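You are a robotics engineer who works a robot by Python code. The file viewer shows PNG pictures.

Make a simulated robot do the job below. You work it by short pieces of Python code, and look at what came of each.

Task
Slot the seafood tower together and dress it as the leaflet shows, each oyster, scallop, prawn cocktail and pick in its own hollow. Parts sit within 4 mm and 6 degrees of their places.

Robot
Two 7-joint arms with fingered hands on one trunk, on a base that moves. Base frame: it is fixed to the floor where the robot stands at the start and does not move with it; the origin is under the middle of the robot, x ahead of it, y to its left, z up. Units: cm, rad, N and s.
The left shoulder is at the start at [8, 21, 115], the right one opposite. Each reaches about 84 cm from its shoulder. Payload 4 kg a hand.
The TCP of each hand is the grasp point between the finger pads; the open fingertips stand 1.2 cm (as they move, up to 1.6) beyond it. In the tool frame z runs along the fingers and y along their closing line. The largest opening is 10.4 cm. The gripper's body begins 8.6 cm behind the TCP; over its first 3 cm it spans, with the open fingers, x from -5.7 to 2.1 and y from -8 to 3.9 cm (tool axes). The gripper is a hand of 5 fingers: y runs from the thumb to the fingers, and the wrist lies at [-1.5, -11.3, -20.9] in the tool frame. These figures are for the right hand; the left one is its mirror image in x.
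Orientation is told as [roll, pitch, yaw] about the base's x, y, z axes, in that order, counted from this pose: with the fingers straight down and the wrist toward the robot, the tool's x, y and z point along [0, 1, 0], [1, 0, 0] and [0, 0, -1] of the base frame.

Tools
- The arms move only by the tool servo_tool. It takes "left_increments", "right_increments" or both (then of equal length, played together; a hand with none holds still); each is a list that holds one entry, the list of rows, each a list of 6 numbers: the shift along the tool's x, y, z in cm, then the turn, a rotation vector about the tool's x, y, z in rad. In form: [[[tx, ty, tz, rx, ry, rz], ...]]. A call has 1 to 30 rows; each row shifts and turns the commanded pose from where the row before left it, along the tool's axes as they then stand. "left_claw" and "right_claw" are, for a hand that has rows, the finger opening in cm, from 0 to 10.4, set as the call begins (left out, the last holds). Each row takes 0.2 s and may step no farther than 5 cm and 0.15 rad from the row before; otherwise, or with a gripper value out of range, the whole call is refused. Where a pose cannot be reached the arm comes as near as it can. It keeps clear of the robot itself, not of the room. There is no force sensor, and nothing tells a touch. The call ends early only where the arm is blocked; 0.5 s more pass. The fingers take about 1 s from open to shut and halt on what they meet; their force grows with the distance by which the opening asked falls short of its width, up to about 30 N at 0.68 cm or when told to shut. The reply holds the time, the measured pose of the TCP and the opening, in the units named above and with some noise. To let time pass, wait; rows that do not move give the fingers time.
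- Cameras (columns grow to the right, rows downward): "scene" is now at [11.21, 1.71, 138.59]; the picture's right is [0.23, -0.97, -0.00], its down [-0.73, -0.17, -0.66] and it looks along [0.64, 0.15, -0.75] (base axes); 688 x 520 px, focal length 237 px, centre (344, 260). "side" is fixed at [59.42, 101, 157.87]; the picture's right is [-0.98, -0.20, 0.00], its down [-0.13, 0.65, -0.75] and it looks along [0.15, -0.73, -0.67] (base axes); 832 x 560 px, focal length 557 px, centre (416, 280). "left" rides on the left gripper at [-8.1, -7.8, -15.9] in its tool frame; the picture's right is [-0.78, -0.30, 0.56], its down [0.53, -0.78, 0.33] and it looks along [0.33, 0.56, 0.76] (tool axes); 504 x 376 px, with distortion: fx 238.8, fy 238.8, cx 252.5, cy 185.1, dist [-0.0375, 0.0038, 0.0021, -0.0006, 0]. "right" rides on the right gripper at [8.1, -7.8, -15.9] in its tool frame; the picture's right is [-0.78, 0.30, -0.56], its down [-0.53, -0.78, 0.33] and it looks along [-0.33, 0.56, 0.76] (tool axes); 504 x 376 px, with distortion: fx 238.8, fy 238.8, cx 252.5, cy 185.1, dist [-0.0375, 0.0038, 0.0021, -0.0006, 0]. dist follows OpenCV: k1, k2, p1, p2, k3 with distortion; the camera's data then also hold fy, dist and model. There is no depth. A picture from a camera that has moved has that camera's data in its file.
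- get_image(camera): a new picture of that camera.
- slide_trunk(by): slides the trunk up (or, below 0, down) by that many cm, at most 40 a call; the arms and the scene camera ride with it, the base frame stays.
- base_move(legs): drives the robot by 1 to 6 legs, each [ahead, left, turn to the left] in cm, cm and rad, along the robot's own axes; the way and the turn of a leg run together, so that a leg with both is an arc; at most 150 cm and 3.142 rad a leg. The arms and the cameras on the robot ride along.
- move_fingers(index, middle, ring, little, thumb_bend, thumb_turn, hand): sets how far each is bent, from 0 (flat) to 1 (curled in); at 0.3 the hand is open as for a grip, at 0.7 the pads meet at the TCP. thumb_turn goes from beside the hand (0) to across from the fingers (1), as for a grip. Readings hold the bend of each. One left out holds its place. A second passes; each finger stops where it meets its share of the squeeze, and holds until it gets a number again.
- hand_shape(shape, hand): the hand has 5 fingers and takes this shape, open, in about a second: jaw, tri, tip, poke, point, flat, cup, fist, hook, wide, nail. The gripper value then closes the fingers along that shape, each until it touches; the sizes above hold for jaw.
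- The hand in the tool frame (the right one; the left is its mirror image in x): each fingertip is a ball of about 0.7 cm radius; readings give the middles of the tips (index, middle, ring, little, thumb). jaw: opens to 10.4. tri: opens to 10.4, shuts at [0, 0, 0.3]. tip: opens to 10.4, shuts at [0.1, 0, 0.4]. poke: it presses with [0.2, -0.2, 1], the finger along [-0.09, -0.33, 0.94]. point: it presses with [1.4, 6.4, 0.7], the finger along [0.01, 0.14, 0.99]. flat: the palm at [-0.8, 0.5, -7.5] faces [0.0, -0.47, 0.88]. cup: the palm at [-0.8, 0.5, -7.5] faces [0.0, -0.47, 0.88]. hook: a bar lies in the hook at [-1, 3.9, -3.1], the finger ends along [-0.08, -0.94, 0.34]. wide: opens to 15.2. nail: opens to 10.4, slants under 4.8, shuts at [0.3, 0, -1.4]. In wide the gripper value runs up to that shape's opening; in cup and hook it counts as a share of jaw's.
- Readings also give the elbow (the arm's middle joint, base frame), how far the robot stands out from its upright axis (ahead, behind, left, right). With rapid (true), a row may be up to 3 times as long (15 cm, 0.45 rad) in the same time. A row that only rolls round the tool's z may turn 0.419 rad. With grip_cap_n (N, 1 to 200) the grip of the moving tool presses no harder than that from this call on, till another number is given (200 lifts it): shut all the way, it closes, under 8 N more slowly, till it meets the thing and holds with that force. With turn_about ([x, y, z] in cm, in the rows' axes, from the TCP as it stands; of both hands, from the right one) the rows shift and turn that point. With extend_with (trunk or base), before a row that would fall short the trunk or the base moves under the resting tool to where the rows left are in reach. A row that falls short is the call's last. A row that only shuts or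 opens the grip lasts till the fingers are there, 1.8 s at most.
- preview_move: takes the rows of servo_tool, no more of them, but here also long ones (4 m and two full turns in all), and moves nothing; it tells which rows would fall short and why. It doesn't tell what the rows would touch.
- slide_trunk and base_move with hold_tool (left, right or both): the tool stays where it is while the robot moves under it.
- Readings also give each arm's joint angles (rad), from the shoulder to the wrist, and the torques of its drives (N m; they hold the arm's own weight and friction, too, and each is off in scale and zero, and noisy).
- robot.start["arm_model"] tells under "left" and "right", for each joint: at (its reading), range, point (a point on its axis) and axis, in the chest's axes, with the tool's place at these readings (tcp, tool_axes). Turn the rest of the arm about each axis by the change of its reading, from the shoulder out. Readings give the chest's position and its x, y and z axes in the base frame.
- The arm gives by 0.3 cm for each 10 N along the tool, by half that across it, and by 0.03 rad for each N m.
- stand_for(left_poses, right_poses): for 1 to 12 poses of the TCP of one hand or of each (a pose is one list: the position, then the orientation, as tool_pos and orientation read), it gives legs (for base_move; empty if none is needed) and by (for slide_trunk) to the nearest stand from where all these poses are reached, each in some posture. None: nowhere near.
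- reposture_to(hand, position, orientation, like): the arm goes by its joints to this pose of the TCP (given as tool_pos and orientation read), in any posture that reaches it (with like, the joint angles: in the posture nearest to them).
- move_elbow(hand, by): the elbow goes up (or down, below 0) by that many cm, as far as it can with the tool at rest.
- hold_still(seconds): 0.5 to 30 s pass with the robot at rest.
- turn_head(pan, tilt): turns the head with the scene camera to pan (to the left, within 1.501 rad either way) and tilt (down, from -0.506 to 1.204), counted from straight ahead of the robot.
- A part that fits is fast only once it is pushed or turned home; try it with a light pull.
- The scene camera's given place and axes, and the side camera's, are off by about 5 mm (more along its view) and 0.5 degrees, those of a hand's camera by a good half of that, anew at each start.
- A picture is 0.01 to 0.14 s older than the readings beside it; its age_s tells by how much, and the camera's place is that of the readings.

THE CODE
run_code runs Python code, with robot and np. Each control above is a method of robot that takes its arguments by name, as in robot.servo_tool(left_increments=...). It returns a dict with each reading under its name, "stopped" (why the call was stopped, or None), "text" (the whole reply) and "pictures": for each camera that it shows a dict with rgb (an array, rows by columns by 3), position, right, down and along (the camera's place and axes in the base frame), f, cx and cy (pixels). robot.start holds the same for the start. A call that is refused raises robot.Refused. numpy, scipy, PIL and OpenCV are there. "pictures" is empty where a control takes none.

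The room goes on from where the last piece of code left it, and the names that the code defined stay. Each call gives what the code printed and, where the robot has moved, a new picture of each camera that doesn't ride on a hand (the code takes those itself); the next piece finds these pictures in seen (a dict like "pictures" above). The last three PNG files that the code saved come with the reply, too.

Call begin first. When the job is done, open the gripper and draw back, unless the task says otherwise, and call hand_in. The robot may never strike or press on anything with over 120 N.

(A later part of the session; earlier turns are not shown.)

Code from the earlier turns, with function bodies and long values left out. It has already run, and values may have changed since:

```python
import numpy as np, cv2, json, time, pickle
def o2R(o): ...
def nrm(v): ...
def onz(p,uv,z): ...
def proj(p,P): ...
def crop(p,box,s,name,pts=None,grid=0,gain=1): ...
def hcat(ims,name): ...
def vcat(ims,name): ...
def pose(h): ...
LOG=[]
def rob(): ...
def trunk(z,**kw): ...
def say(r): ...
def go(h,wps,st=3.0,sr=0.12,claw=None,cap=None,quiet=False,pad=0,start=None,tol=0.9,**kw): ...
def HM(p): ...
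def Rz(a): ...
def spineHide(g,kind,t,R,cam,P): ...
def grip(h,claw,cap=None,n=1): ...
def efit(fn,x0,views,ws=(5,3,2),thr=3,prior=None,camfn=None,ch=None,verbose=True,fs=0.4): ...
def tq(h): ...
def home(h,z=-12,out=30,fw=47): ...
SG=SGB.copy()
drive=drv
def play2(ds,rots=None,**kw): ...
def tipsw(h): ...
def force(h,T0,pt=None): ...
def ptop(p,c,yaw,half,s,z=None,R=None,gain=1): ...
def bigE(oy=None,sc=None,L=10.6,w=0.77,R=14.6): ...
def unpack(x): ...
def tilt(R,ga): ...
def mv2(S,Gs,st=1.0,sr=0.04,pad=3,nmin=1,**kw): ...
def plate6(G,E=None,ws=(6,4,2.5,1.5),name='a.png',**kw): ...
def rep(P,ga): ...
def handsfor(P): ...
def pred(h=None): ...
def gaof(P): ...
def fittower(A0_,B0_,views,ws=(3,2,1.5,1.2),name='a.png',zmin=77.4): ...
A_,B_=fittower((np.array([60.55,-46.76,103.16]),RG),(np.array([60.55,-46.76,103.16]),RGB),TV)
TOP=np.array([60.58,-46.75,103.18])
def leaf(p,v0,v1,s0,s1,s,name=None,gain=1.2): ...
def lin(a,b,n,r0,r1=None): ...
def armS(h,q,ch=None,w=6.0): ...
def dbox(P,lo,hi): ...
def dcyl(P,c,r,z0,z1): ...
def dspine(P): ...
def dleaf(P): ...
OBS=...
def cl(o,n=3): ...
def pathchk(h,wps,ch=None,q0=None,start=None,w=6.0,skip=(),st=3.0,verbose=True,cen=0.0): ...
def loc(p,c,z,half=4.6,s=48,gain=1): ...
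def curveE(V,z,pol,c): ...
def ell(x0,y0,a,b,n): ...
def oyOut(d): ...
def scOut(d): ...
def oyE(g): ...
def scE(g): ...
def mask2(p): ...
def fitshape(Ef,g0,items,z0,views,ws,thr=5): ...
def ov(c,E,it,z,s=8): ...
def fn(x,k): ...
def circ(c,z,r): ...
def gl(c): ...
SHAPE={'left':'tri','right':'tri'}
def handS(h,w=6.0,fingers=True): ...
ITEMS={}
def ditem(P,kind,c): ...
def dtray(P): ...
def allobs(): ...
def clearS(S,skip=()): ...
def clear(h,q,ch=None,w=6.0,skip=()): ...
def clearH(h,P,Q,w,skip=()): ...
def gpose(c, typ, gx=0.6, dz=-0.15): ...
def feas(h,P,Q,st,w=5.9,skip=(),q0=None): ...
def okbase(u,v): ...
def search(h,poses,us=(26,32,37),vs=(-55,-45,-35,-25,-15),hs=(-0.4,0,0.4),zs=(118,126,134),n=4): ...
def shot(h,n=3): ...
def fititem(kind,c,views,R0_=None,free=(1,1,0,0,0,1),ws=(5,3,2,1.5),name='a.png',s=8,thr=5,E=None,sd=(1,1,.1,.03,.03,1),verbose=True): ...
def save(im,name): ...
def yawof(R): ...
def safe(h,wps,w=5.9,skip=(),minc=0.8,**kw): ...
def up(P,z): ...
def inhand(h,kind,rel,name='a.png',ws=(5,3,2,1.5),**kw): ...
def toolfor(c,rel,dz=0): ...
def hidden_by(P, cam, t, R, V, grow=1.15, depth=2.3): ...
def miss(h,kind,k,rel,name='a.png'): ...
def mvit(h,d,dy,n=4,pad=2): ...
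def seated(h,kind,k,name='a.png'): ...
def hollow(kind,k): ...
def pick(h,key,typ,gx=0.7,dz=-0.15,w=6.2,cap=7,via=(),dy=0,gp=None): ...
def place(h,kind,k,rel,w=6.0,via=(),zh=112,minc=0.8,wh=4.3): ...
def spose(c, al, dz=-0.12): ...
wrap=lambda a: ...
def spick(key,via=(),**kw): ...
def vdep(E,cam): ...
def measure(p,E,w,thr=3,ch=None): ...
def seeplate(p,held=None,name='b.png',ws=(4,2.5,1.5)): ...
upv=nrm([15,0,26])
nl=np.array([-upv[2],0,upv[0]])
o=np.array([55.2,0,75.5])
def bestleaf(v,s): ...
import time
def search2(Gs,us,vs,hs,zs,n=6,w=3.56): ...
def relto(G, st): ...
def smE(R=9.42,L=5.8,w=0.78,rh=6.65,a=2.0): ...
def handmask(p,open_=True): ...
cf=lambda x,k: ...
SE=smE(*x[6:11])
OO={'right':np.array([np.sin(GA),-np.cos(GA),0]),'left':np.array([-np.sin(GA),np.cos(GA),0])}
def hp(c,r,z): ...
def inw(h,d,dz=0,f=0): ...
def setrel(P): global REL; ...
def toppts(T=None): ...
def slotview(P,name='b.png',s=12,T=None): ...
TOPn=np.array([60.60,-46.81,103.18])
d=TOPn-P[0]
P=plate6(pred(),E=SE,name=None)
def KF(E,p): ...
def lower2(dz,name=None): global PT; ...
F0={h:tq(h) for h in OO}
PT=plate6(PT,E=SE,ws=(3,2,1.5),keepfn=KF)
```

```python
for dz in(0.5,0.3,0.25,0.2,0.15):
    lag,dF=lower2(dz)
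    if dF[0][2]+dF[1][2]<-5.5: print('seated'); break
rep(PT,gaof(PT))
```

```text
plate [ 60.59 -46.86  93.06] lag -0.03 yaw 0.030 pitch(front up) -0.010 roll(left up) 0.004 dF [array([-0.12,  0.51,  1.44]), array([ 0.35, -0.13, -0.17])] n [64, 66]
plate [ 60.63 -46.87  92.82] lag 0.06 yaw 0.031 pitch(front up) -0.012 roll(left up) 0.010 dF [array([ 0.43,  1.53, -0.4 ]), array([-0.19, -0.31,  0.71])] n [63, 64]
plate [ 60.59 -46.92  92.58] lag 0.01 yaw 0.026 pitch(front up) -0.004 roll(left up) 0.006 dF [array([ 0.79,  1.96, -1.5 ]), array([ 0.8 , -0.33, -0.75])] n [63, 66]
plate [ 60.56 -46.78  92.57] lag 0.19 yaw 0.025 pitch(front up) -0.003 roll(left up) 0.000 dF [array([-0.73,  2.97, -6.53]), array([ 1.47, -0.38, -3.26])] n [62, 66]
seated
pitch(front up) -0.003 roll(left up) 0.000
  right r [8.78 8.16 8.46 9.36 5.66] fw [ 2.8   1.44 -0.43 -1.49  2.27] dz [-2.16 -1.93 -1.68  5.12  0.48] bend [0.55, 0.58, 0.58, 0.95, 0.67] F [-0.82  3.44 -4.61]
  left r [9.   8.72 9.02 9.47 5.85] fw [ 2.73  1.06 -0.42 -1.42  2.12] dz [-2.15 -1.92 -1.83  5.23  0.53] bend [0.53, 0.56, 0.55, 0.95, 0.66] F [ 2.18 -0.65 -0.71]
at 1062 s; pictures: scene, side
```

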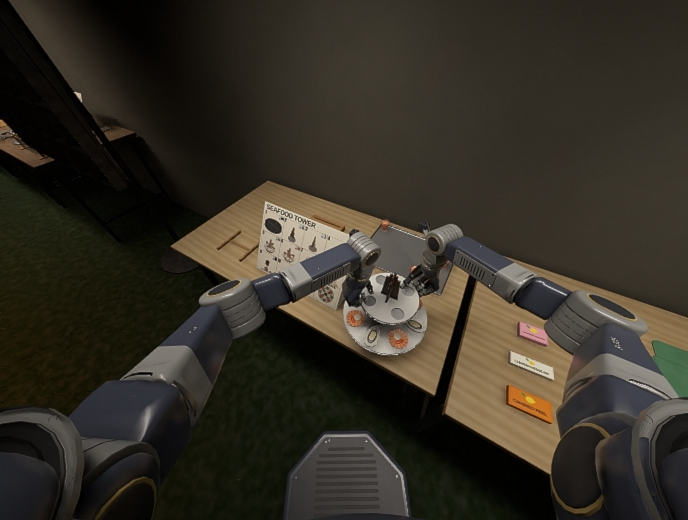

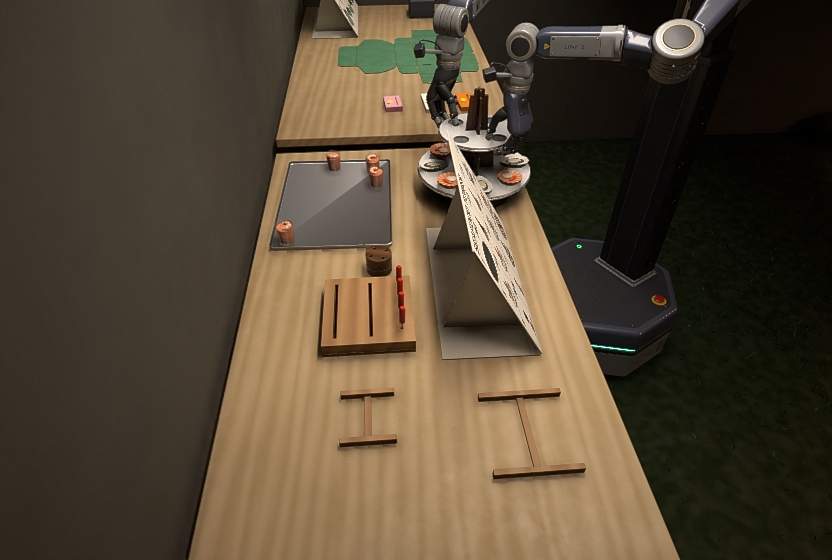

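```python
for h in('right','left'): say(robot.move_fingers(thumb_bend=0.54,hand=h))
PT=plate6(PT,E=SE,ws=(4,2.5,1.5),keepfn=KF,name=None); rep(PT,gaof(PT))
ga=gaof(PT); OO={'right':np.array([np.sin(ga),-np.cos(ga),0]),'left':np.array([-np.sin(ga),np.cos(ga),0])}
play2({h:[list(OO[h]*0.1+[0,0,-0.2])]*2+[[0,0,0]]*2 for h in OO})
PT=plate6(PT,E=SE,ws=(4,2.5,1.5),keepfn=KF); rep(PT,gaof(PT))
```

```text
fit n [63, 66] mad [0.2  0.23]
pose [ 60.58 -46.84  92.59] rot [-0.0024, 0.0021, 0.0343] cam [0.89 0.89]
pitch(front up) -0.003 roll(left up) -0.001
  right r [8.73 8.04 8.32 9.18 4.6 ] fw [ 2.96  1.47 -0.4  -1.46  2.3 ] dz [-2.43 -2.2  -1.94  4.87  1.14] bend [0.54, 0.58, 0.58, 0.95, 0.55] F [0.06 0.9  0.98]
  left r [9.16 8.78 9.07 9.51 4.67] fw [ 2.73  1.12 -0.41 -1.35  1.89] dz [-2.29 -2.03 -1.82  5.12  1.31] bend [0.53, 0.56, 0.56, 0.95, 0.55] F [0.5  0.19 1.11]
fit n [63, 64] mad [0.23 0.24]
pose [ 60.59 -46.86  92.58] rot [-0.0022, 0.0052, 0.0373] cam [1.19 1.2 ]
pitch(front up) -0.005 roll(left up) 0.002
  right r [8.91 8.23 8.49 9.34 4.87] fw [ 2.97  1.49 -0.39 -1.46  2.29] dz [-2.72 -2.49 -2.24  4.57  0.78] bend [0.54, 0.58, 0.58, 0.95, 0.55] F [-0.01  0.51  0.45]
  left r [9.4  9.02 9.25 9.75 5.03] fw [ 2.77  1.16 -0.4  -1.32  2.03] dz [-2.69 -2.44 -2.25  4.7   0.88] bend [0.53, 0.56, 0.56, 0.95, 0.55] F [ 0.75 -0.11  0.45]
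at 1065 s; pictures: scene, side, a.png
```

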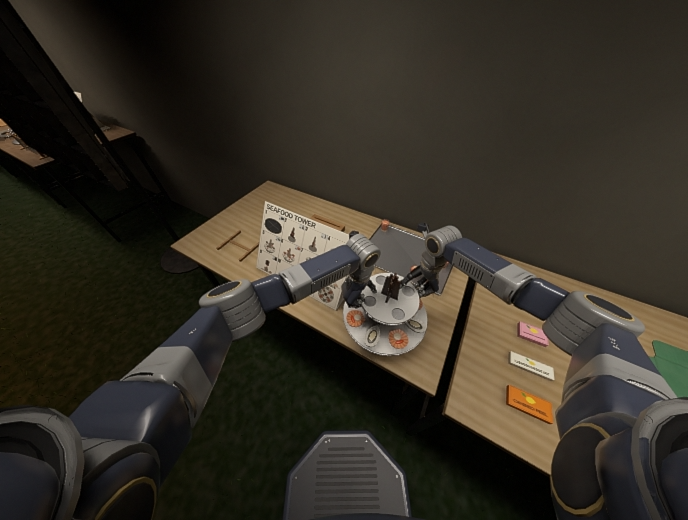

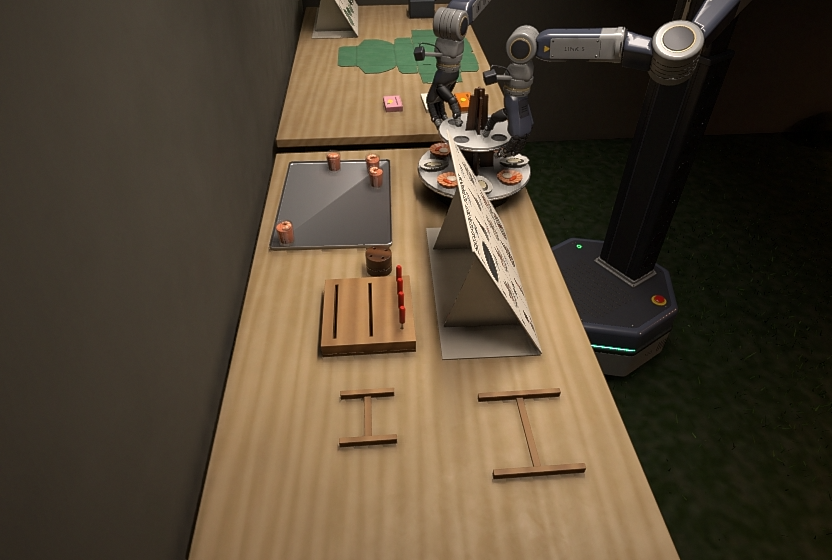

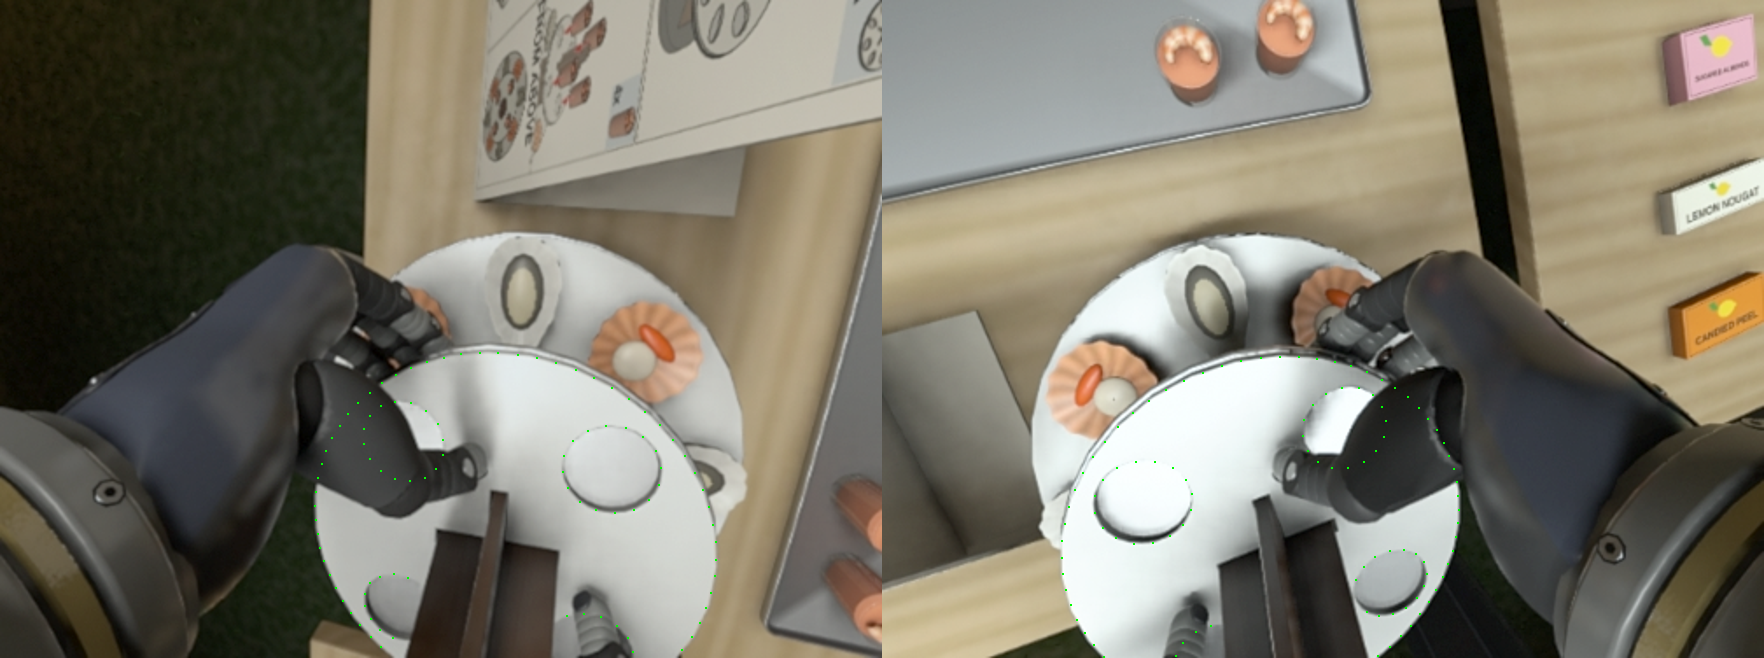

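```python
for h in OO:
    t,R=pose(h); pathchk(h,[(t+OO[h]*3.6,R),(t+OO[h]*3.6+[0,0,15],R)],w=3.56,cen=0.05)
play2({h:[list(OO[h]*0.3+[0,0,0.06])]*2+[list(OO[h]*0.5)]*6+[[0,0,0]]*2 for h in OO})
PT=plate6(PT,E=SE,ws=(4,2.5,1.5),keepfn=KF,name=None); rep(PT,gaof(PT))
ok=all(np.hypot(*((tipsw(h)-PT[0])[:3,:2].T)).min()>10.9 for h in OO); print(ok)
if ok:
    say(robot.slide_trunk(by=5.0)); PT=plate6(PT,E=SE,ws=(4,2.5,1.5),keepfn=KF,name=None)
    say(robot.slide_trunk(by=10.5)); PT=plate6(PT,E=SE,ws=(4,2.5,1.5),keepfn=KF); print(rob())
```

```text
path err 0.00 margin 0.44 spine 3.1 Sp3 5.7 Op0 7.0 big 7.0 q [ 0.74  1.42 -1.46  1.19  1.39 -1.56  1.86]
path err 0.00 margin 0.18 spine 2.9 Sp1 6.0 Op1 6.5 big 7.3 q [ 0.07  1.21 -1.12  1.21  1.   -1.82  2.69]
fit n [60, 63] mad [0.17 0.2 ]
pose [ 60.57 -46.85  92.61] rot [-0.0053, 0.005, 0.0353] cam [1.16 1.11]
pitch(front up) -0.007 roll(left up) -0.001
  right r [12.28 11.72 12.05 12.9   8.14] fw [ 2.82  1.33 -0.54 -1.62  2.12] dz [-2.7  -2.46 -2.22  4.59  0.81] bend [0.54, 0.58, 0.58, 0.95, 0.55] F [0.44 0.48 1.05]
  left r [12.93 12.65 12.9  13.36  8.49] fw [ 2.73  1.12 -0.44 -1.38  1.99] dz [-2.57 -2.33 -2.13  4.82  0.99] bend [0.53, 0.56, 0.56, 0.95, 0.55] F [ 0.59 -0.35  0.53]
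True
fit n [83, 84] mad [0.22 0.18]
pose [ 60.57 -46.9   92.57] rot [-0.0015, 0.0023, 0.0341] cam [0.29 0.29]
>> right hand out of reach, approached as far as the arm can: row 1
fit n [97, 76] mad [0.22 0.17]
pose [ 60.55 -46.87  92.61] rot [0.0022, 0.003, 0.0337] cam [0.69 0.67]
[  8.55 -62.13   0.55 146.5 ]
at 1070 s; pictures: scene, side, a.png
```

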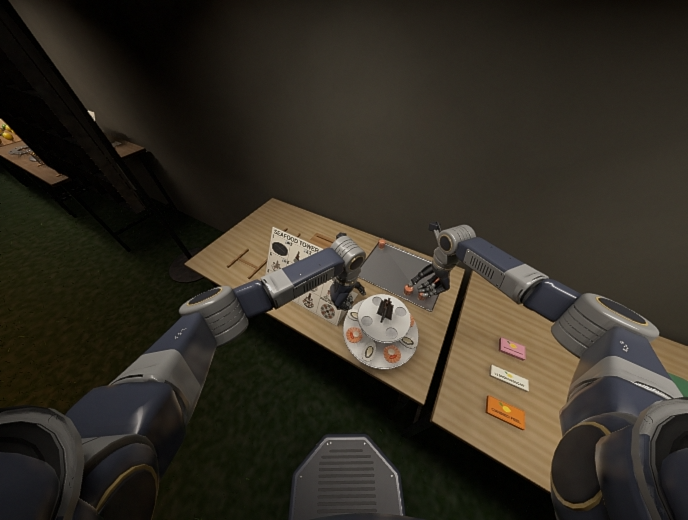

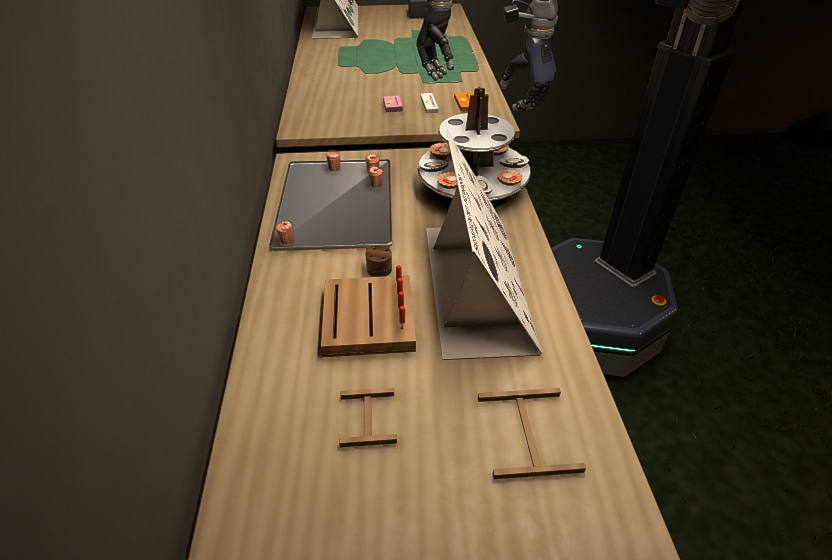

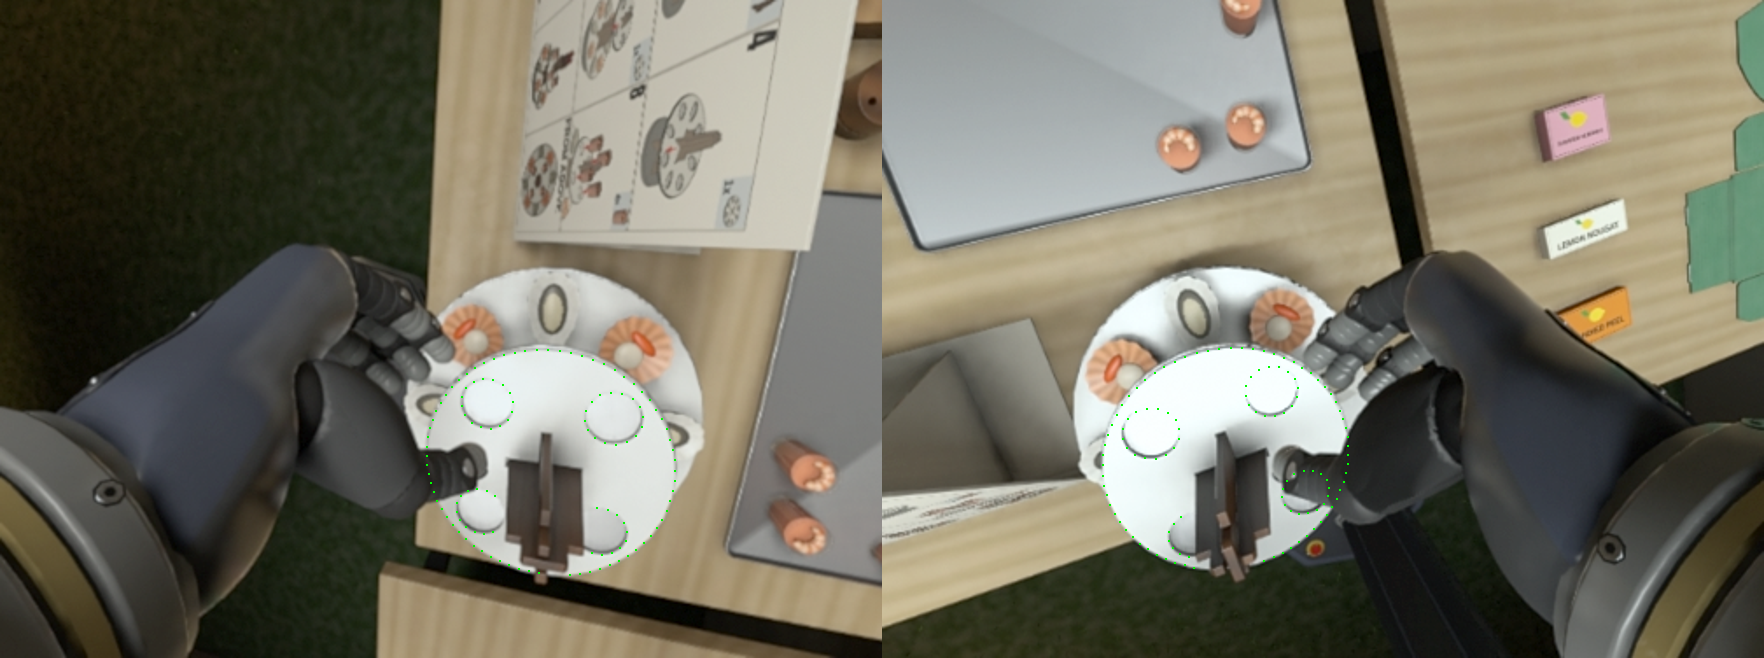

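```python
SC=np.array([60.56,-46.87,92.59]); SYAW=0.034
OBS['small']=lambda P:dcyl(P,SC,9.42,91.3,92.6)
play2({h:[[0,0,1.0]]*8+[[0,0,0]] for h in OO})
c=bestleaf(-24,4.2); print(c)
cand=[]
X=o+[0,-24,0]+upv*4.2
for p in LOG:
    q=proj(p,[X,X+[0,1,0],X+upv]); H,W=p['rgb'].shape[:2]
    if 30<q[0,0]<W-30 and 30<q[0,1]<H-30 and (np.array(p['position'])-X)@nl>3 and p.get('cam') in('left','right') and HM(p)[int(q[0,1]),int(q[0,0])]:
        s=np.linalg.svd(np.array([q[1]-q[0],q[2]-q[0]]))[1]; cand.append((s[1],p['id']))
cand.sort(reverse=True); print(cand[:12])
hcat([leaf(LOG[i],-19.5,-28.8,0,9,60) for s,i in cand[:3]],'a.png')
```

```text
[(np.float64(12.321372066107813), 271), (np.float64(12.321372066107813), 269), (np.float64(12.239210461008476), 292), (np.float64(12.156866966829728), 291), (np.float64(12.040913746692144), 290)]
[(np.float64(10.109320193960116), 292), (np.float64(10.038291974220229), 291), (np.float64(9.929752220504927), 290), (np.float64(9.782310831285837), 289), (np.float64(9.467632133511382), 288), (np.float64(9.35421129427655), 271), (np.float64(9.35421129427655), 269), (np.float64(8.673703122023165), 287), (np.float64(8.05403068265076), 59), (np.float64(8.053641588932159), 61), (np.float64(8.053079529730638), 63), (np.float64(8.050427754697608), 65)]
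at 1072 s; pictures: scene, side, a.png
```

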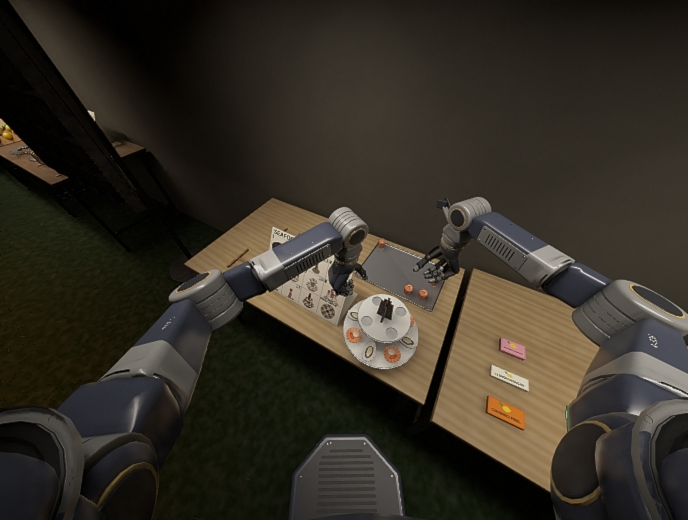

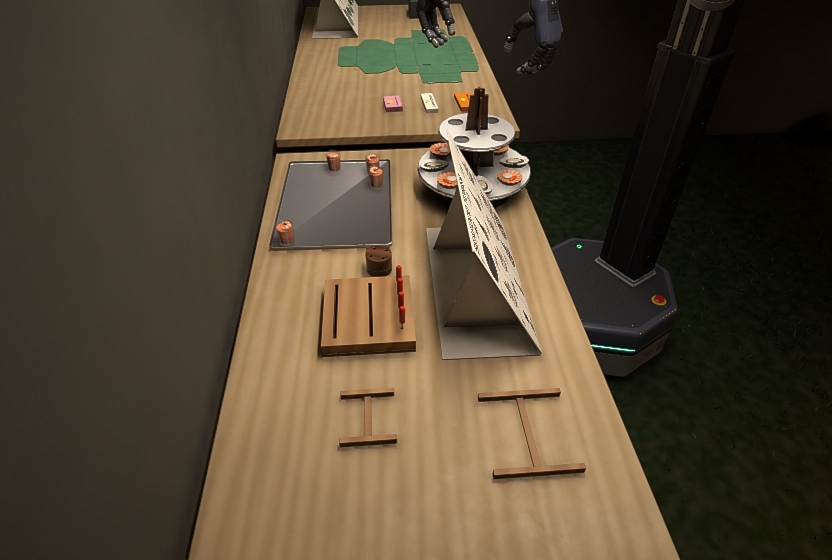

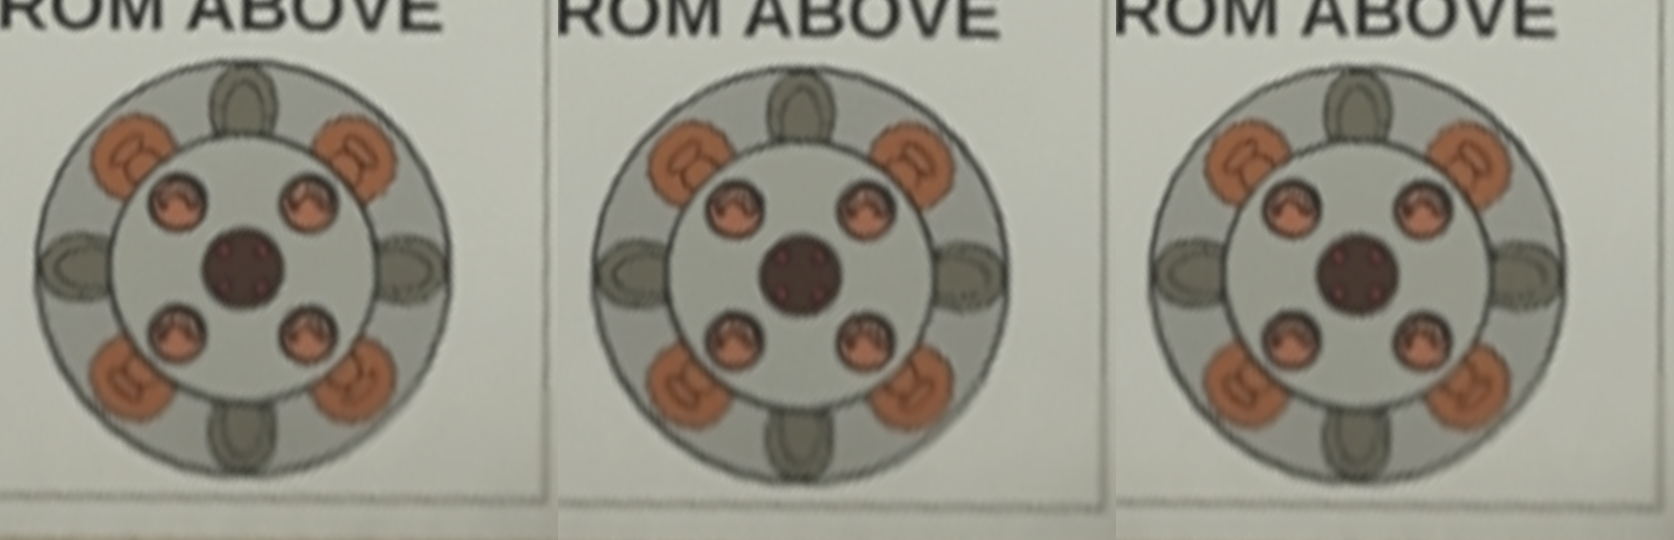

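```python
drive(-8,-60,0.4)
say(robot.hand_shape(shape='tri',hand='right')); SHAPE['right']='tri'; say(robot.hand_shape(shape='jaw',hand='left')); SHAPE['left']='jaw'
grip('right',5.5,7,1)
home('left')
print(ITEMS.keys()); print({k:v for k,v in ITEMS.items() if k[0] in 'CK'})
# wall line
pl=[p for p in LOG if p.get('cam')=='left' and abs(p['st']['time_s']-993)<1][-1]
print(onz(pl,(672/1.7,2/1.7),0),onz(pl,(655/1.7,125/1.7),0))
ims=[]
for k in('C1','C2','C3','C4'):
    X=np.r_[ITEMS[k][:2],80.2]; cand=[]
    for p in LOG:
        if p.get('cam') not in('left','right'): continue
        q=proj(p,[X,X+[1,0,0],X+[0,1,0]])
        if 30<q[0,0]<474 and 30<q[0,1]<346 and HM(p)[int(q[0,1]),int(q[0,0])]:
            d=nrm(np.array(p['position'])-X)
            if d[2]>0.85: cand.append((np.linalg.svd(q[1:]-q[0])[1][1],p['id']))
    cand.sort(reverse=True); print(k,cand[:3]); ims.append(vcat([ptop(LOG[i],X,0,3,70) for s,i in cand[:8:4]],None))
hcat(ims,'a.png')
```

```text
robot [ -7.94 -60.32   0.4  146.46]
right open 5.29 tips [[0.88, 3.39, 0.42], [-0.86, 3.45, 0.39], [-2.45, -0.67, -5.59], [-3.68, -0.84, -6.2], [-0.04, -3.38, 0.36]] bend [0.49, 0.5, 0.95, 0.96, 0.5, 1.0]
left pos [ 23.73 -14.25 134.61] ori [-0.106, -0.199, 0.101] open 9.81 err [0.03 0.03 0.06] 0.006 q [ 1.46  1.36 -1.17  1.92  1.51 -1.16  0.13] elb [-19.11 -10.18 139.55] t 1082
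dict_keys(['C1', 'C2', 'C3', 'C4', 'K', 'Op1', 'Op3', 'Op0', 'Op2', 'Sp3', 'Sp0', 'Sp1', 'Sp2'])
{'C1': array([107.99, -26.1 ,  80.8 ,   0.  ]), 'C2': array([ 98.09, -58.61,  80.8 ,   0.  ]), 'C3': array([ 87.2 , -56.01,  80.8 ,   0.  ]), 'C4': array([ 86.41, -49.33,  80.8 ,   0.  ]), 'K': array([ 86.2 , -15.02,  79.96,  -0.29])}
[114.78 118.18   0.  ] [118.12  84.17   0.  ]
C1 []
Traceback (most recent call last):
  File "code216", line 18, in <module>
    cand.sort(reverse=True); print(k,cand[:3]); ims.append(vcat([ptop(LOG[i],X,0,3,70) for s,i in cand[:8:4]],None))
                                                           ~~~~^^^^^^^^^^^^^^^^^^^^^^^^^^^^^^^^^^^^^^^^^^^^^^^^^^^^
ValueError: max() iterable argument is empty
at 1082 s; pictures: scene, side
```

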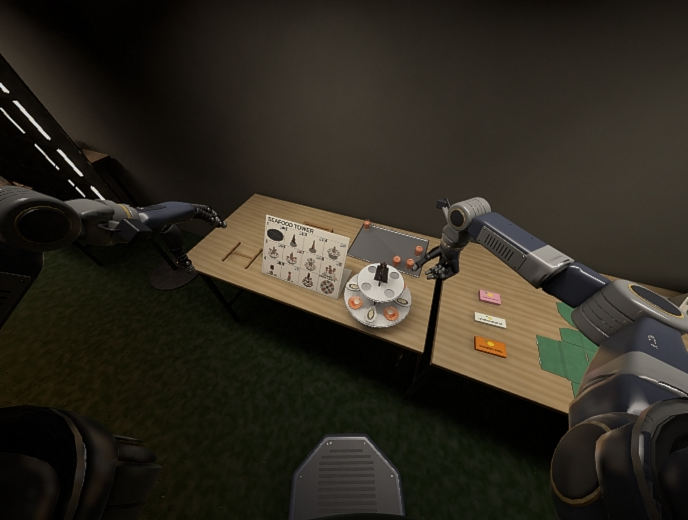

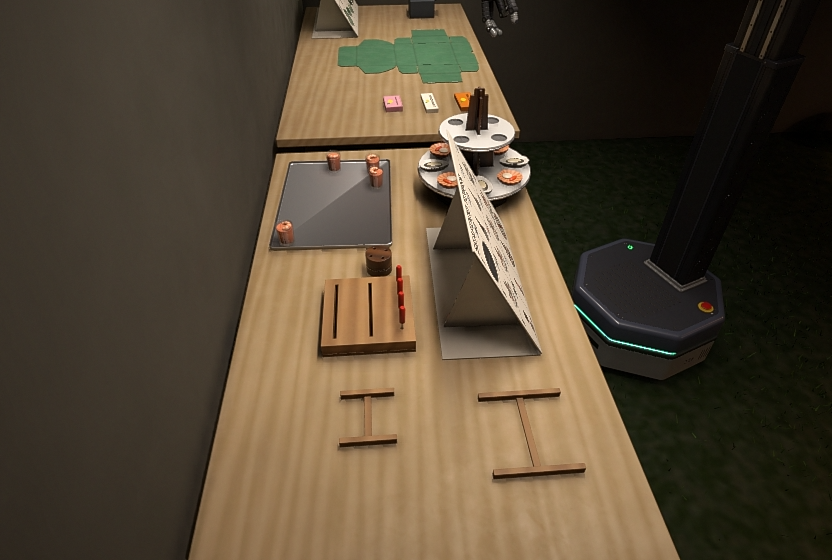

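```python
def chol(k):
    a=SYAW+np.pi/4+k*np.pi/2; return np.array([SC[0]+6.59*np.cos(a),SC[1]+6.59*np.sin(a),SC[2]-0.6+5.25])
for k in range(4):
    c=chol(k); print(k,c)
    print('   ',' '.join('%d:%.1f'%(d,clearH('right',c-[0,0,1.1],o2R([0,0,np.radians(d)]),5.0,('small',))['spine']) for d in range(-180,180,15)))
for k in('C1','C2','C3','C4'):
    c=ITEMS[k]; print(k,' '.join('%d:%.1f'%(d,min(clearH('right',c[:3]-[0,0,1.1],o2R([0,0,np.radians(d)]),5.5,(k,)).values())) for d in range(-30,121,15)))
```

```text
0 [ 65.06 -42.05  97.24]
    -180:0.3 -165:-0.9 -150:-0.6 -135:-1.0 -120:-0.8 -105:-1.2 -90:-1.3 -75:-0.9 -60:-0.9 -45:-0.8 -30:-0.5 -15:-0.5 0:0.3 15:-0.1 30:-0.6 45:-0.6 60:-0.5 75:-0.3 90:0.6 105:1.7 120:2.8 135:3.1 150:2.2 165:1.3
1 [ 55.74 -42.37  97.24]
    -180:0.6 -165:1.6 -150:2.7 -135:3.2 -120:2.3 -105:1.4 -90:0.4 -75:-0.7 -60:-0.7 -45:-1.1 -30:-0.8 -15:-1.0 0:-1.2 15:-0.7 30:-1.1 45:-0.9 60:-0.5 75:-0.4 90:0.2 105:-0.0 120:-0.6 135:-0.6 150:-0.5 165:-0.3
2 [ 56.06 -51.69  97.24]
    -180:0.4 -165:0.1 -150:-0.5 -135:-0.4 -120:-0.4 -105:-0.2 -90:0.7 -75:1.7 -60:2.8 -45:3.3 -30:2.4 -15:1.5 0:0.5 15:-0.6 30:-0.6 45:-0.9 60:-0.7 75:-0.9 90:-1.2 105:-0.6 120:-1.2 135:-0.7 150:-0.3 165:-0.3
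3 [ 65.38 -51.37  97.24]
    -180:-1.1 -165:-0.8 -150:-1.0 -135:-0.6 -120:-0.4 -105:-0.3 -90:0.4 -75:-0.0 -60:-0.4 -45:-0.4 -30:-0.4 -15:-0.1 0:0.8 15:1.8 30:2.9 45:3.2 60:2.3 75:1.4 90:0.4 105:-0.8 120:-0.5 135:-0.8 150:-0.6 165:-1.1
C1 -30:2.1 -15:1.8 0:1.9 15:1.8 30:2.0 45:1.6 60:1.5 75:1.8 90:1.9 105:-1.0 120:-3.5
C2 -30:2.3 -15:2.6 0:3.0 15:3.0 30:2.6 45:2.4 60:2.3 75:2.3 90:2.3 105:2.3 120:2.3
C3 -30:2.4 -15:2.4 0:2.3 15:2.4 30:2.4 45:1.6 60:0.5 75:-0.3 90:-0.5 105:-0.5 120:-0.3
C4 -30:1.7 -15:2.3 0:2.3 15:2.3 30:2.3 45:2.4 60:1.3 75:0.4 90:-0.1 105:-0.1 120:0.5
at 1082 s; pictures: none, as the robot has not moved
```

```python
def vp(c,d,dz=0): return np.array(c[:3])+[0,0,dz],o2R([0,0,np.radians(d)])
t0=time.time()
print('k0'); s0=search('right',[vp(chol(0),115,-1),vp(chol(0),115,14)],us=(10,20,30),vs=(-70,-55,-40),hs=(0.4,0.8),zs=(132,141),n=4)
print('k1'); s1=search('right',[vp(chol(1),-120,-1),vp(chol(1),-120,14)],us=(15,25,33),vs=(-10,5,20),hs=(-1.1,-0.7),zs=(136,144),n=4)
print('k2'); s2=search('right',[vp(chol(2),-45,-1),vp(chol(2),-45,14)],us=(0,10),vs=(-40,-25,-10),hs=(-0.3,0.1),zs=(136,144),n=3)
print('k3'); s3=search('right',[vp(chol(3),40,-1),vp(chol(3),40,14)],us=(5,15),vs=(-50,-36),hs=(0,0.3),zs=(136,144),n=3)
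print(time.time()-t0)
```

```text
k0
  (10, -70, 0.8, 132) 8.0 | m 0.91 spine 12.5 [ 0.71  1.18 -1.46  0.96  1.77 -1.1  -1.14] | m 0.70 spine 25.4 [ 0.74  1.43 -1.33  1.09  1.84 -1.31 -0.92]
  (10, -70, 0.8, 141) 8.0 | m 0.69 spine 12.5 [ 0.61  1.03 -1.45  0.73  1.78 -1.01 -1.35] | m 0.83 spine 25.8 [ 0.74  1.28 -1.43  1.05  1.79 -1.18 -1.03]
  (10, -55, 0.4, 132) 8.0 | m 0.79 spine 12.5 [ 0.47  1.18 -1.44  0.91  1.82 -1.22 -1.32] | m 0.60 spine 24.8 [ 0.5   1.43 -1.32  1.05  1.9  -1.41 -1.11]
  (10, -55, 0.4, 141) 8.0 | m 0.63 spine 12.5 [ 0.37  1.04 -1.42  0.67  1.81 -1.14 -1.53] | m 0.72 spine 25.7 [ 0.5   1.28 -1.41  1.    1.84 -1.29 -1.22]
k1
  (33, 20, -0.7, 144) 7.0 | m 0.60 leaf 13.6 [ 0.49  0.94 -1.44  0.8   0.38 -1.41  1.93] | m 0.35 spine 27.1 [ 0.63  1.32 -1.65  1.16  0.77 -1.66  1.98]
  (33, 20, -1.1, 136) 6.8 | m 0.33 leaf 13.6 [-0.21  1.2  -1.37  0.36  0.59 -1.35  1.75] | m 0.37 spine 27.1 [-0.06  1.47 -1.5   0.68  0.82 -1.64  1.72]
  (33, 20, -0.7, 136) 6.7 | m 0.42 leaf 13.6 [ 0.59  1.1  -1.54  1.04  0.54 -1.58  1.94] | m 0.32 spine 27.1 [ 0.64  1.59 -1.74  1.24  1.06 -1.69  2.  ]
  (25, 20, -0.7, 136) 6.5 | m 0.51 leaf 13.6 [ 0.25  1.16 -1.42  0.62  0.58 -1.49  1.88] | m 0.30 spine 27.1 [ 0.36  1.51 -1.62  0.86  0.95 -1.7   1.88]
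k2
  (0, -40, -0.3, 144) 8.0 | m 0.59 spine 13.8 [-0.31  0.99 -1.42  0.62  0.41 -1.21  1.73] | m 0.48 spine 26.6 [-0.14  1.27 -1.53  1.02  0.65 -1.53  1.71]
  (0, -25, -0.3, 136) 8.0 | m 0.72 spine 13.8 [ 0.23  1.09 -1.54  1.07  0.47 -1.29  1.52] | m 0.51 spine 26.6 [ 0.28  1.45 -1.56  1.26  0.81 -1.49  1.5 ]
  (0, -25, -0.3, 144) 8.0 | m 0.80 spine 13.8 [ 0.14  0.95 -1.51  0.84  0.36 -1.11  1.55] | m 0.60 spine 26.6 [ 0.26  1.25 -1.55  1.19  0.62 -1.4   1.52]
k3
  (5, -50, 0, 136) 8.0 | m 0.94 spine 13.5 [ 0.33  1.15 -1.63  1.04  1.16 -0.68  0.12] | m 0.76 spine 26.4 [ 0.38  1.41 -1.49  1.24  1.28 -0.96  0.19]
  (5, -50, 0, 144) 8.0 | m 0.78 spine 13.5 [ 0.23  1.03 -1.67  0.81  1.24 -0.5  -0.02] | m 0.89 spine 26.4 [ 0.37  1.27 -1.58  1.17  1.2  -0.81  0.17]
  (5, -50, 0.3, 136) 8.0 | m 0.85 spine 13.5 [ 0.86  1.11 -1.72  1.36  0.97 -0.72  0.27] | m 0.76 spine 26.4 [ 0.88  1.41 -1.54  1.55  1.22 -0.97  0.32]
10.977479696273804
at 1082 s; pictures: none, as the robot has not moved
```

```python
for k,d in(('C4',40),('C3',80),('C2',45),('C1',55)):
    print(k); _=search('right',[vp(ITEMS[k],d,-1.1),vp(ITEMS[k],d,18)],us=(32,39),vs=(-36,-24),hs=(0.2,0.5),zs=(122,128),n=3)
```

```text
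C4
  (32, -36, 0.2, 122) 8.0 | m 0.69 small 9.1 [ 1.15  1.09 -1.88  1.5   1.08 -0.62  0.01] | m 0.70 spine 18.8 [ 1.16  1.45 -1.56  1.76  1.39 -0.97  0.11]
  (32, -36, 0.2, 128) 8.0 | m 0.63 small 9.2 [ 1.11  0.98 -1.93  1.34  1.08 -0.5  -0.08] | m 0.70 spine 20.8 [ 1.17  1.35 -1.7   1.72  1.27 -0.84  0.11]
  (39, -36, 0.2, 122) 8.0 | m 0.51 small 9.2 [ 1.33  1.1  -2.05  1.75  0.84 -0.61  0.23] | m 0.53 spine 15.2 [ 1.32  1.46 -1.6   2.03  1.31 -0.96  0.26]
C3
  (32, -36, 0.2, 122) 8.0 | m 0.79 spine 15.9 [ 1.08  1.05 -1.59  1.06  1.78 -1.12 -1.39] | m 0.66 spine 18.2 [ 1.14  1.38 -1.41  1.32  1.9  -1.35 -1.07]
  (32, -36, 0.2, 128) 8.0 | m 0.85 small 16.1 [ 1.01  0.95 -1.56  0.88  1.76 -1.07 -1.53] | m 0.73 spine 22.2 [ 1.14  1.28 -1.5   1.29  1.86 -1.26 -1.15]
  (32, -24, 0.2, 122) 8.0 | m 0.69 spine 9.1 [ 1.15  1.09 -1.49  0.78  1.84 -1.32 -1.7 ] | m 0.48 spine 13.9 [ 1.25  1.41 -1.4   1.07  1.98 -1.53 -1.38]
C2
  (32, -36, 0.2, 122) 8.0 | m 0.77 spine 14.6 [ 0.91  1.1  -1.52  0.81  1.7  -0.81 -0.91] | m 0.75 spine 17.7 [ 1.    1.41 -1.41  1.09  1.7  -1.09 -0.59]
  (32, -36, 0.2, 128) 8.0 | m 0.55 spine 15.7 [ 0.8   1.   -1.44  0.59  1.76 -0.77 -1.11] | m 0.85 wall 19.9 [ 1.    1.32 -1.47  1.05  1.68 -0.99 -0.65]
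  (39, -36, 0.2, 122) 8.0 | m 0.69 spine 14.1 [ 1.17  1.1  -1.73  1.19  1.61 -0.72 -0.72] | m 0.64 spine 15.2 [ 1.22  1.42 -1.49  1.44  1.68 -1.04 -0.45]
C1
  (39, -36, 0.5, 122) 8.0 | m 0.77 wall 8.3 [ 0.65  1.13 -1.59  0.81  1.5  -0.64 -0.39] | m 0.73 wall 8.3 [ 0.75  1.44 -1.45  1.09  1.49 -0.98 -0.15]
  (39, -36, 0.5, 128) 8.0 | m 0.55 wall 8.3 [ 0.54  1.02 -1.54  0.59  1.62 -0.56 -0.62] | m 0.82 wall 8.3 [ 0.74  1.34 -1.52  1.06  1.46 -0.87 -0.19]
  (39, -24, 0.2, 122) 8.0 | m 0.51 spine 5.5 [ 0.37  1.12 -1.41  0.55  1.68 -0.76 -0.82] | m 0.74 wall 8.3 [ 0.51  1.43 -1.38  0.89  1.61 -1.04 -0.47]
at 1082 s; pictures: none, as the robot has not moved
```

```python
STT=(33,-36,0.25)
def preset(h,G,st,zc):
    # bring the hand, in free air, to where it will be at pose G when standing at st with the chest at zc
    x,y,a,z=rob(); D=Rz(a-st[2]); P=np.r_[x,y,z-zc]+D@(G[0]-np.r_[st[:2],0]); return P,D@G[1]
Pn,Qn=preset('right',vp(up(ITEMS['C4'][:3],112),40),STT,140); print(Pn,pose('right')[0])
safe('right',[(Pn,Qn)],pad=1)
trunk(140); drive(15,-36,0.25); drive(*STT); trunk(126)
G=vp(ITEMS['C4'],40,8); safe('right',[G],pad=2)
p=shot('right'); crop(p,None,2.5,'a.png')
```

```text
[ 46.79 -65.16 118.58] [ 53.16 -59.96 113.1 ]
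path err 0.00 margin 0.58 spine 15.9 small 18.9 Op3 27.3 Sp2 27.3 q [ 1.29  1.28 -1.61  1.81  1.22 -0.95  0.09]
right pos [ 46.93 -65.57 118.44] ori [0.001, 0.0, 0.845] open 5.46 err [ 0.14 -0.41 -0.14] 0.003 q [ 1.28  1.36 -1.68  1.81  1.27 -0.87  0.13] elb [  24.35 -100.6   140.41] t 1086
robot [ -8.15 -60.11   0.4  140.27]
robot [ 15.76 -36.17   0.25 140.29]
robot [ 33.05 -35.87   0.25 140.31]
robot [ 32.71 -35.97   0.25 126.24]
path err 0.00 margin 0.58 C4 7.1 C3 7.8 spine 9.6 big 10.3 q [ 1.29  1.12 -1.8   1.67  1.08 -0.76  0.03]
right pos [ 86.6  -49.29  88.78] ori [0.0, 0.003, 0.693] open 5.47 err [ 0.19  0.04 -0.02] 0.006 q [ 1.28  1.18 -1.85  1.68  1.09 -0.71  0.09] elb [ 58.27 -79.46 115.3 ] t 1098
at 1098 s; pictures: scene, side, a.png
```

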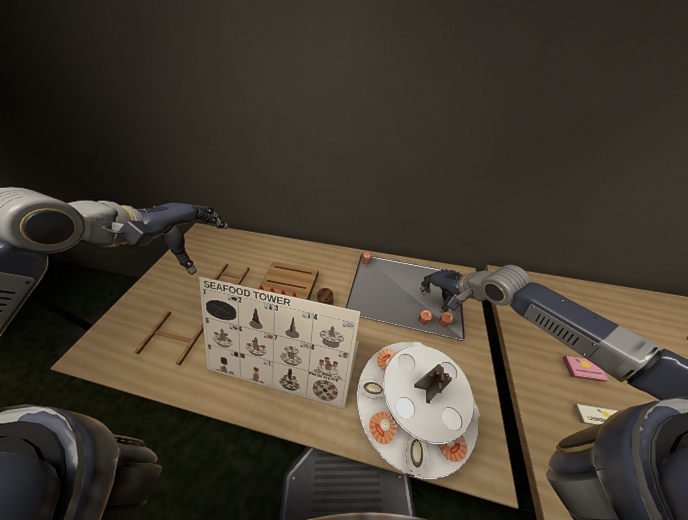

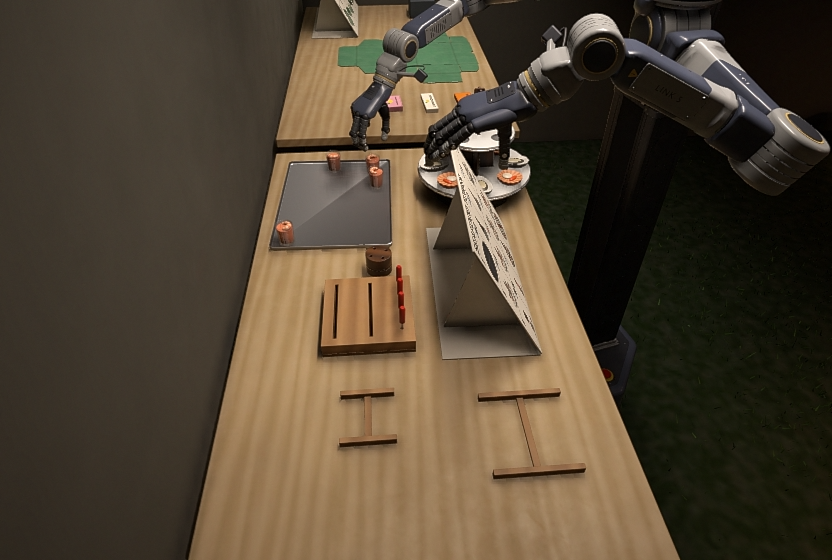

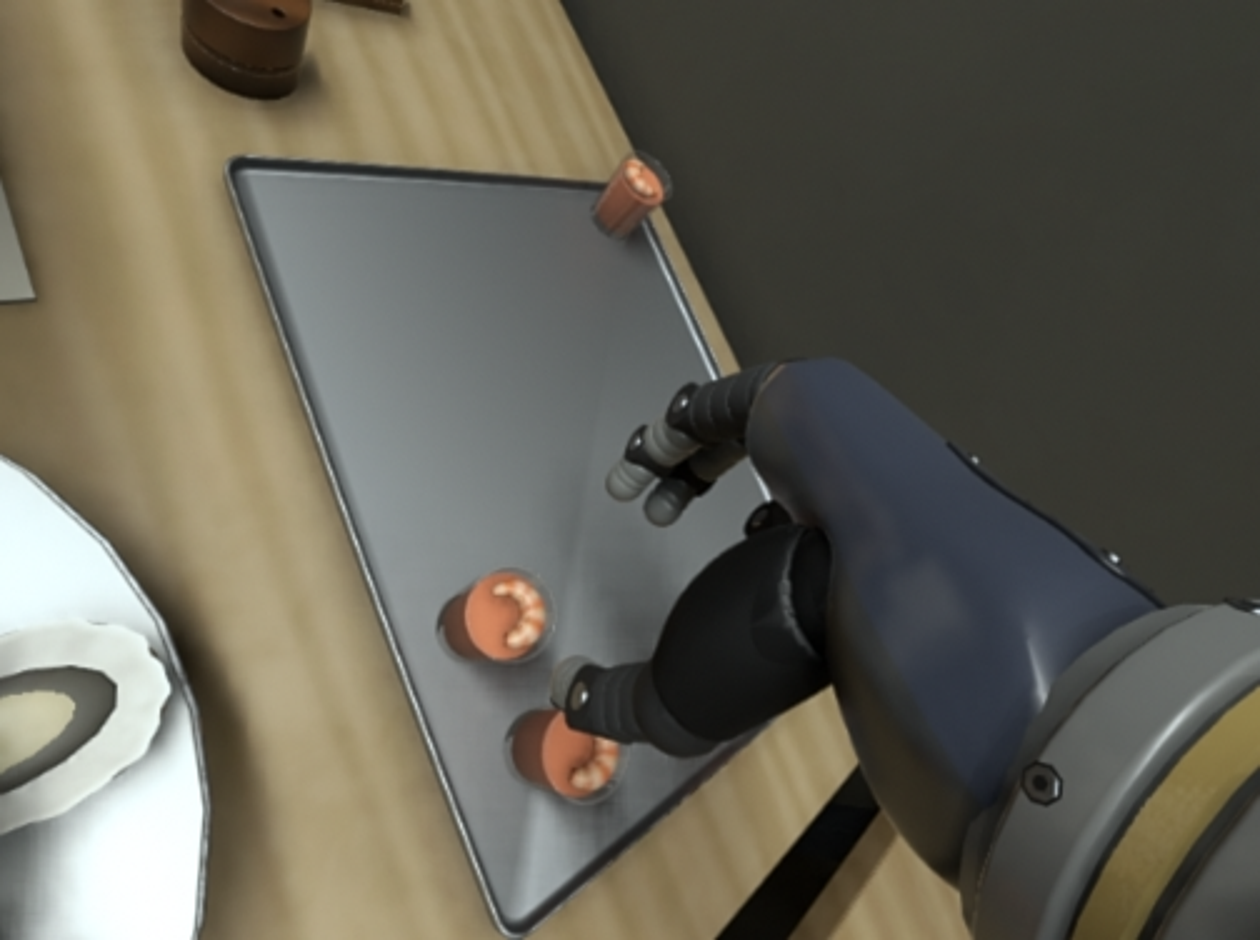

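```python
t,R=pose('left'); go('left',[(t+[-4,0,8],R)],quiet=True)
Va=shot('right')
G2=vp(ITEMS['C4'],40,4); Qv=G2[1]
safe('right',[(G2[0]-Qv@[8.1,-7.8,0]*0.8+[0,0,1],Qv)],pad=2,quiet=True); Vb=shot('right')
safe('right',[(G2[0]+[0,0,1],Qv),(G2[0]-[0,0,1.5],Qv)],st=1.5,pad=2,quiet=True); Vc=shot('right')
X=np.r_[ITEMS['C4'][:2],78.5]
ims=[]
for p in(Va,Vb,Vc):
    q=proj(p,X)[0]; ims.append(crop(p,(q[0]-42,q[1]-42,q[0]+42,q[1]+42),7,None,gain=1.2,grid=10))
vcat([hcat(ims,None),hcat([ptop(p,np.r_[X[:2],80.2],0,3,98) for p in(Va,Vb,Vc)],None)],'a.png')
```

```text
path err 0.00 margin 0.65 C3 5.4 C4 5.5 C2 7.0 table 9.8 q [ 1.04  1.08 -1.63  1.23  1.3  -0.73 -0.29]
path err 0.00 margin 0.57 C4 2.0 C3 3.5 tray 5.9 small 6.1 q [ 1.3   0.97 -1.83  1.55  1.01 -0.7  -0.08]
at 1103 s; pictures: scene, side, a.png
```

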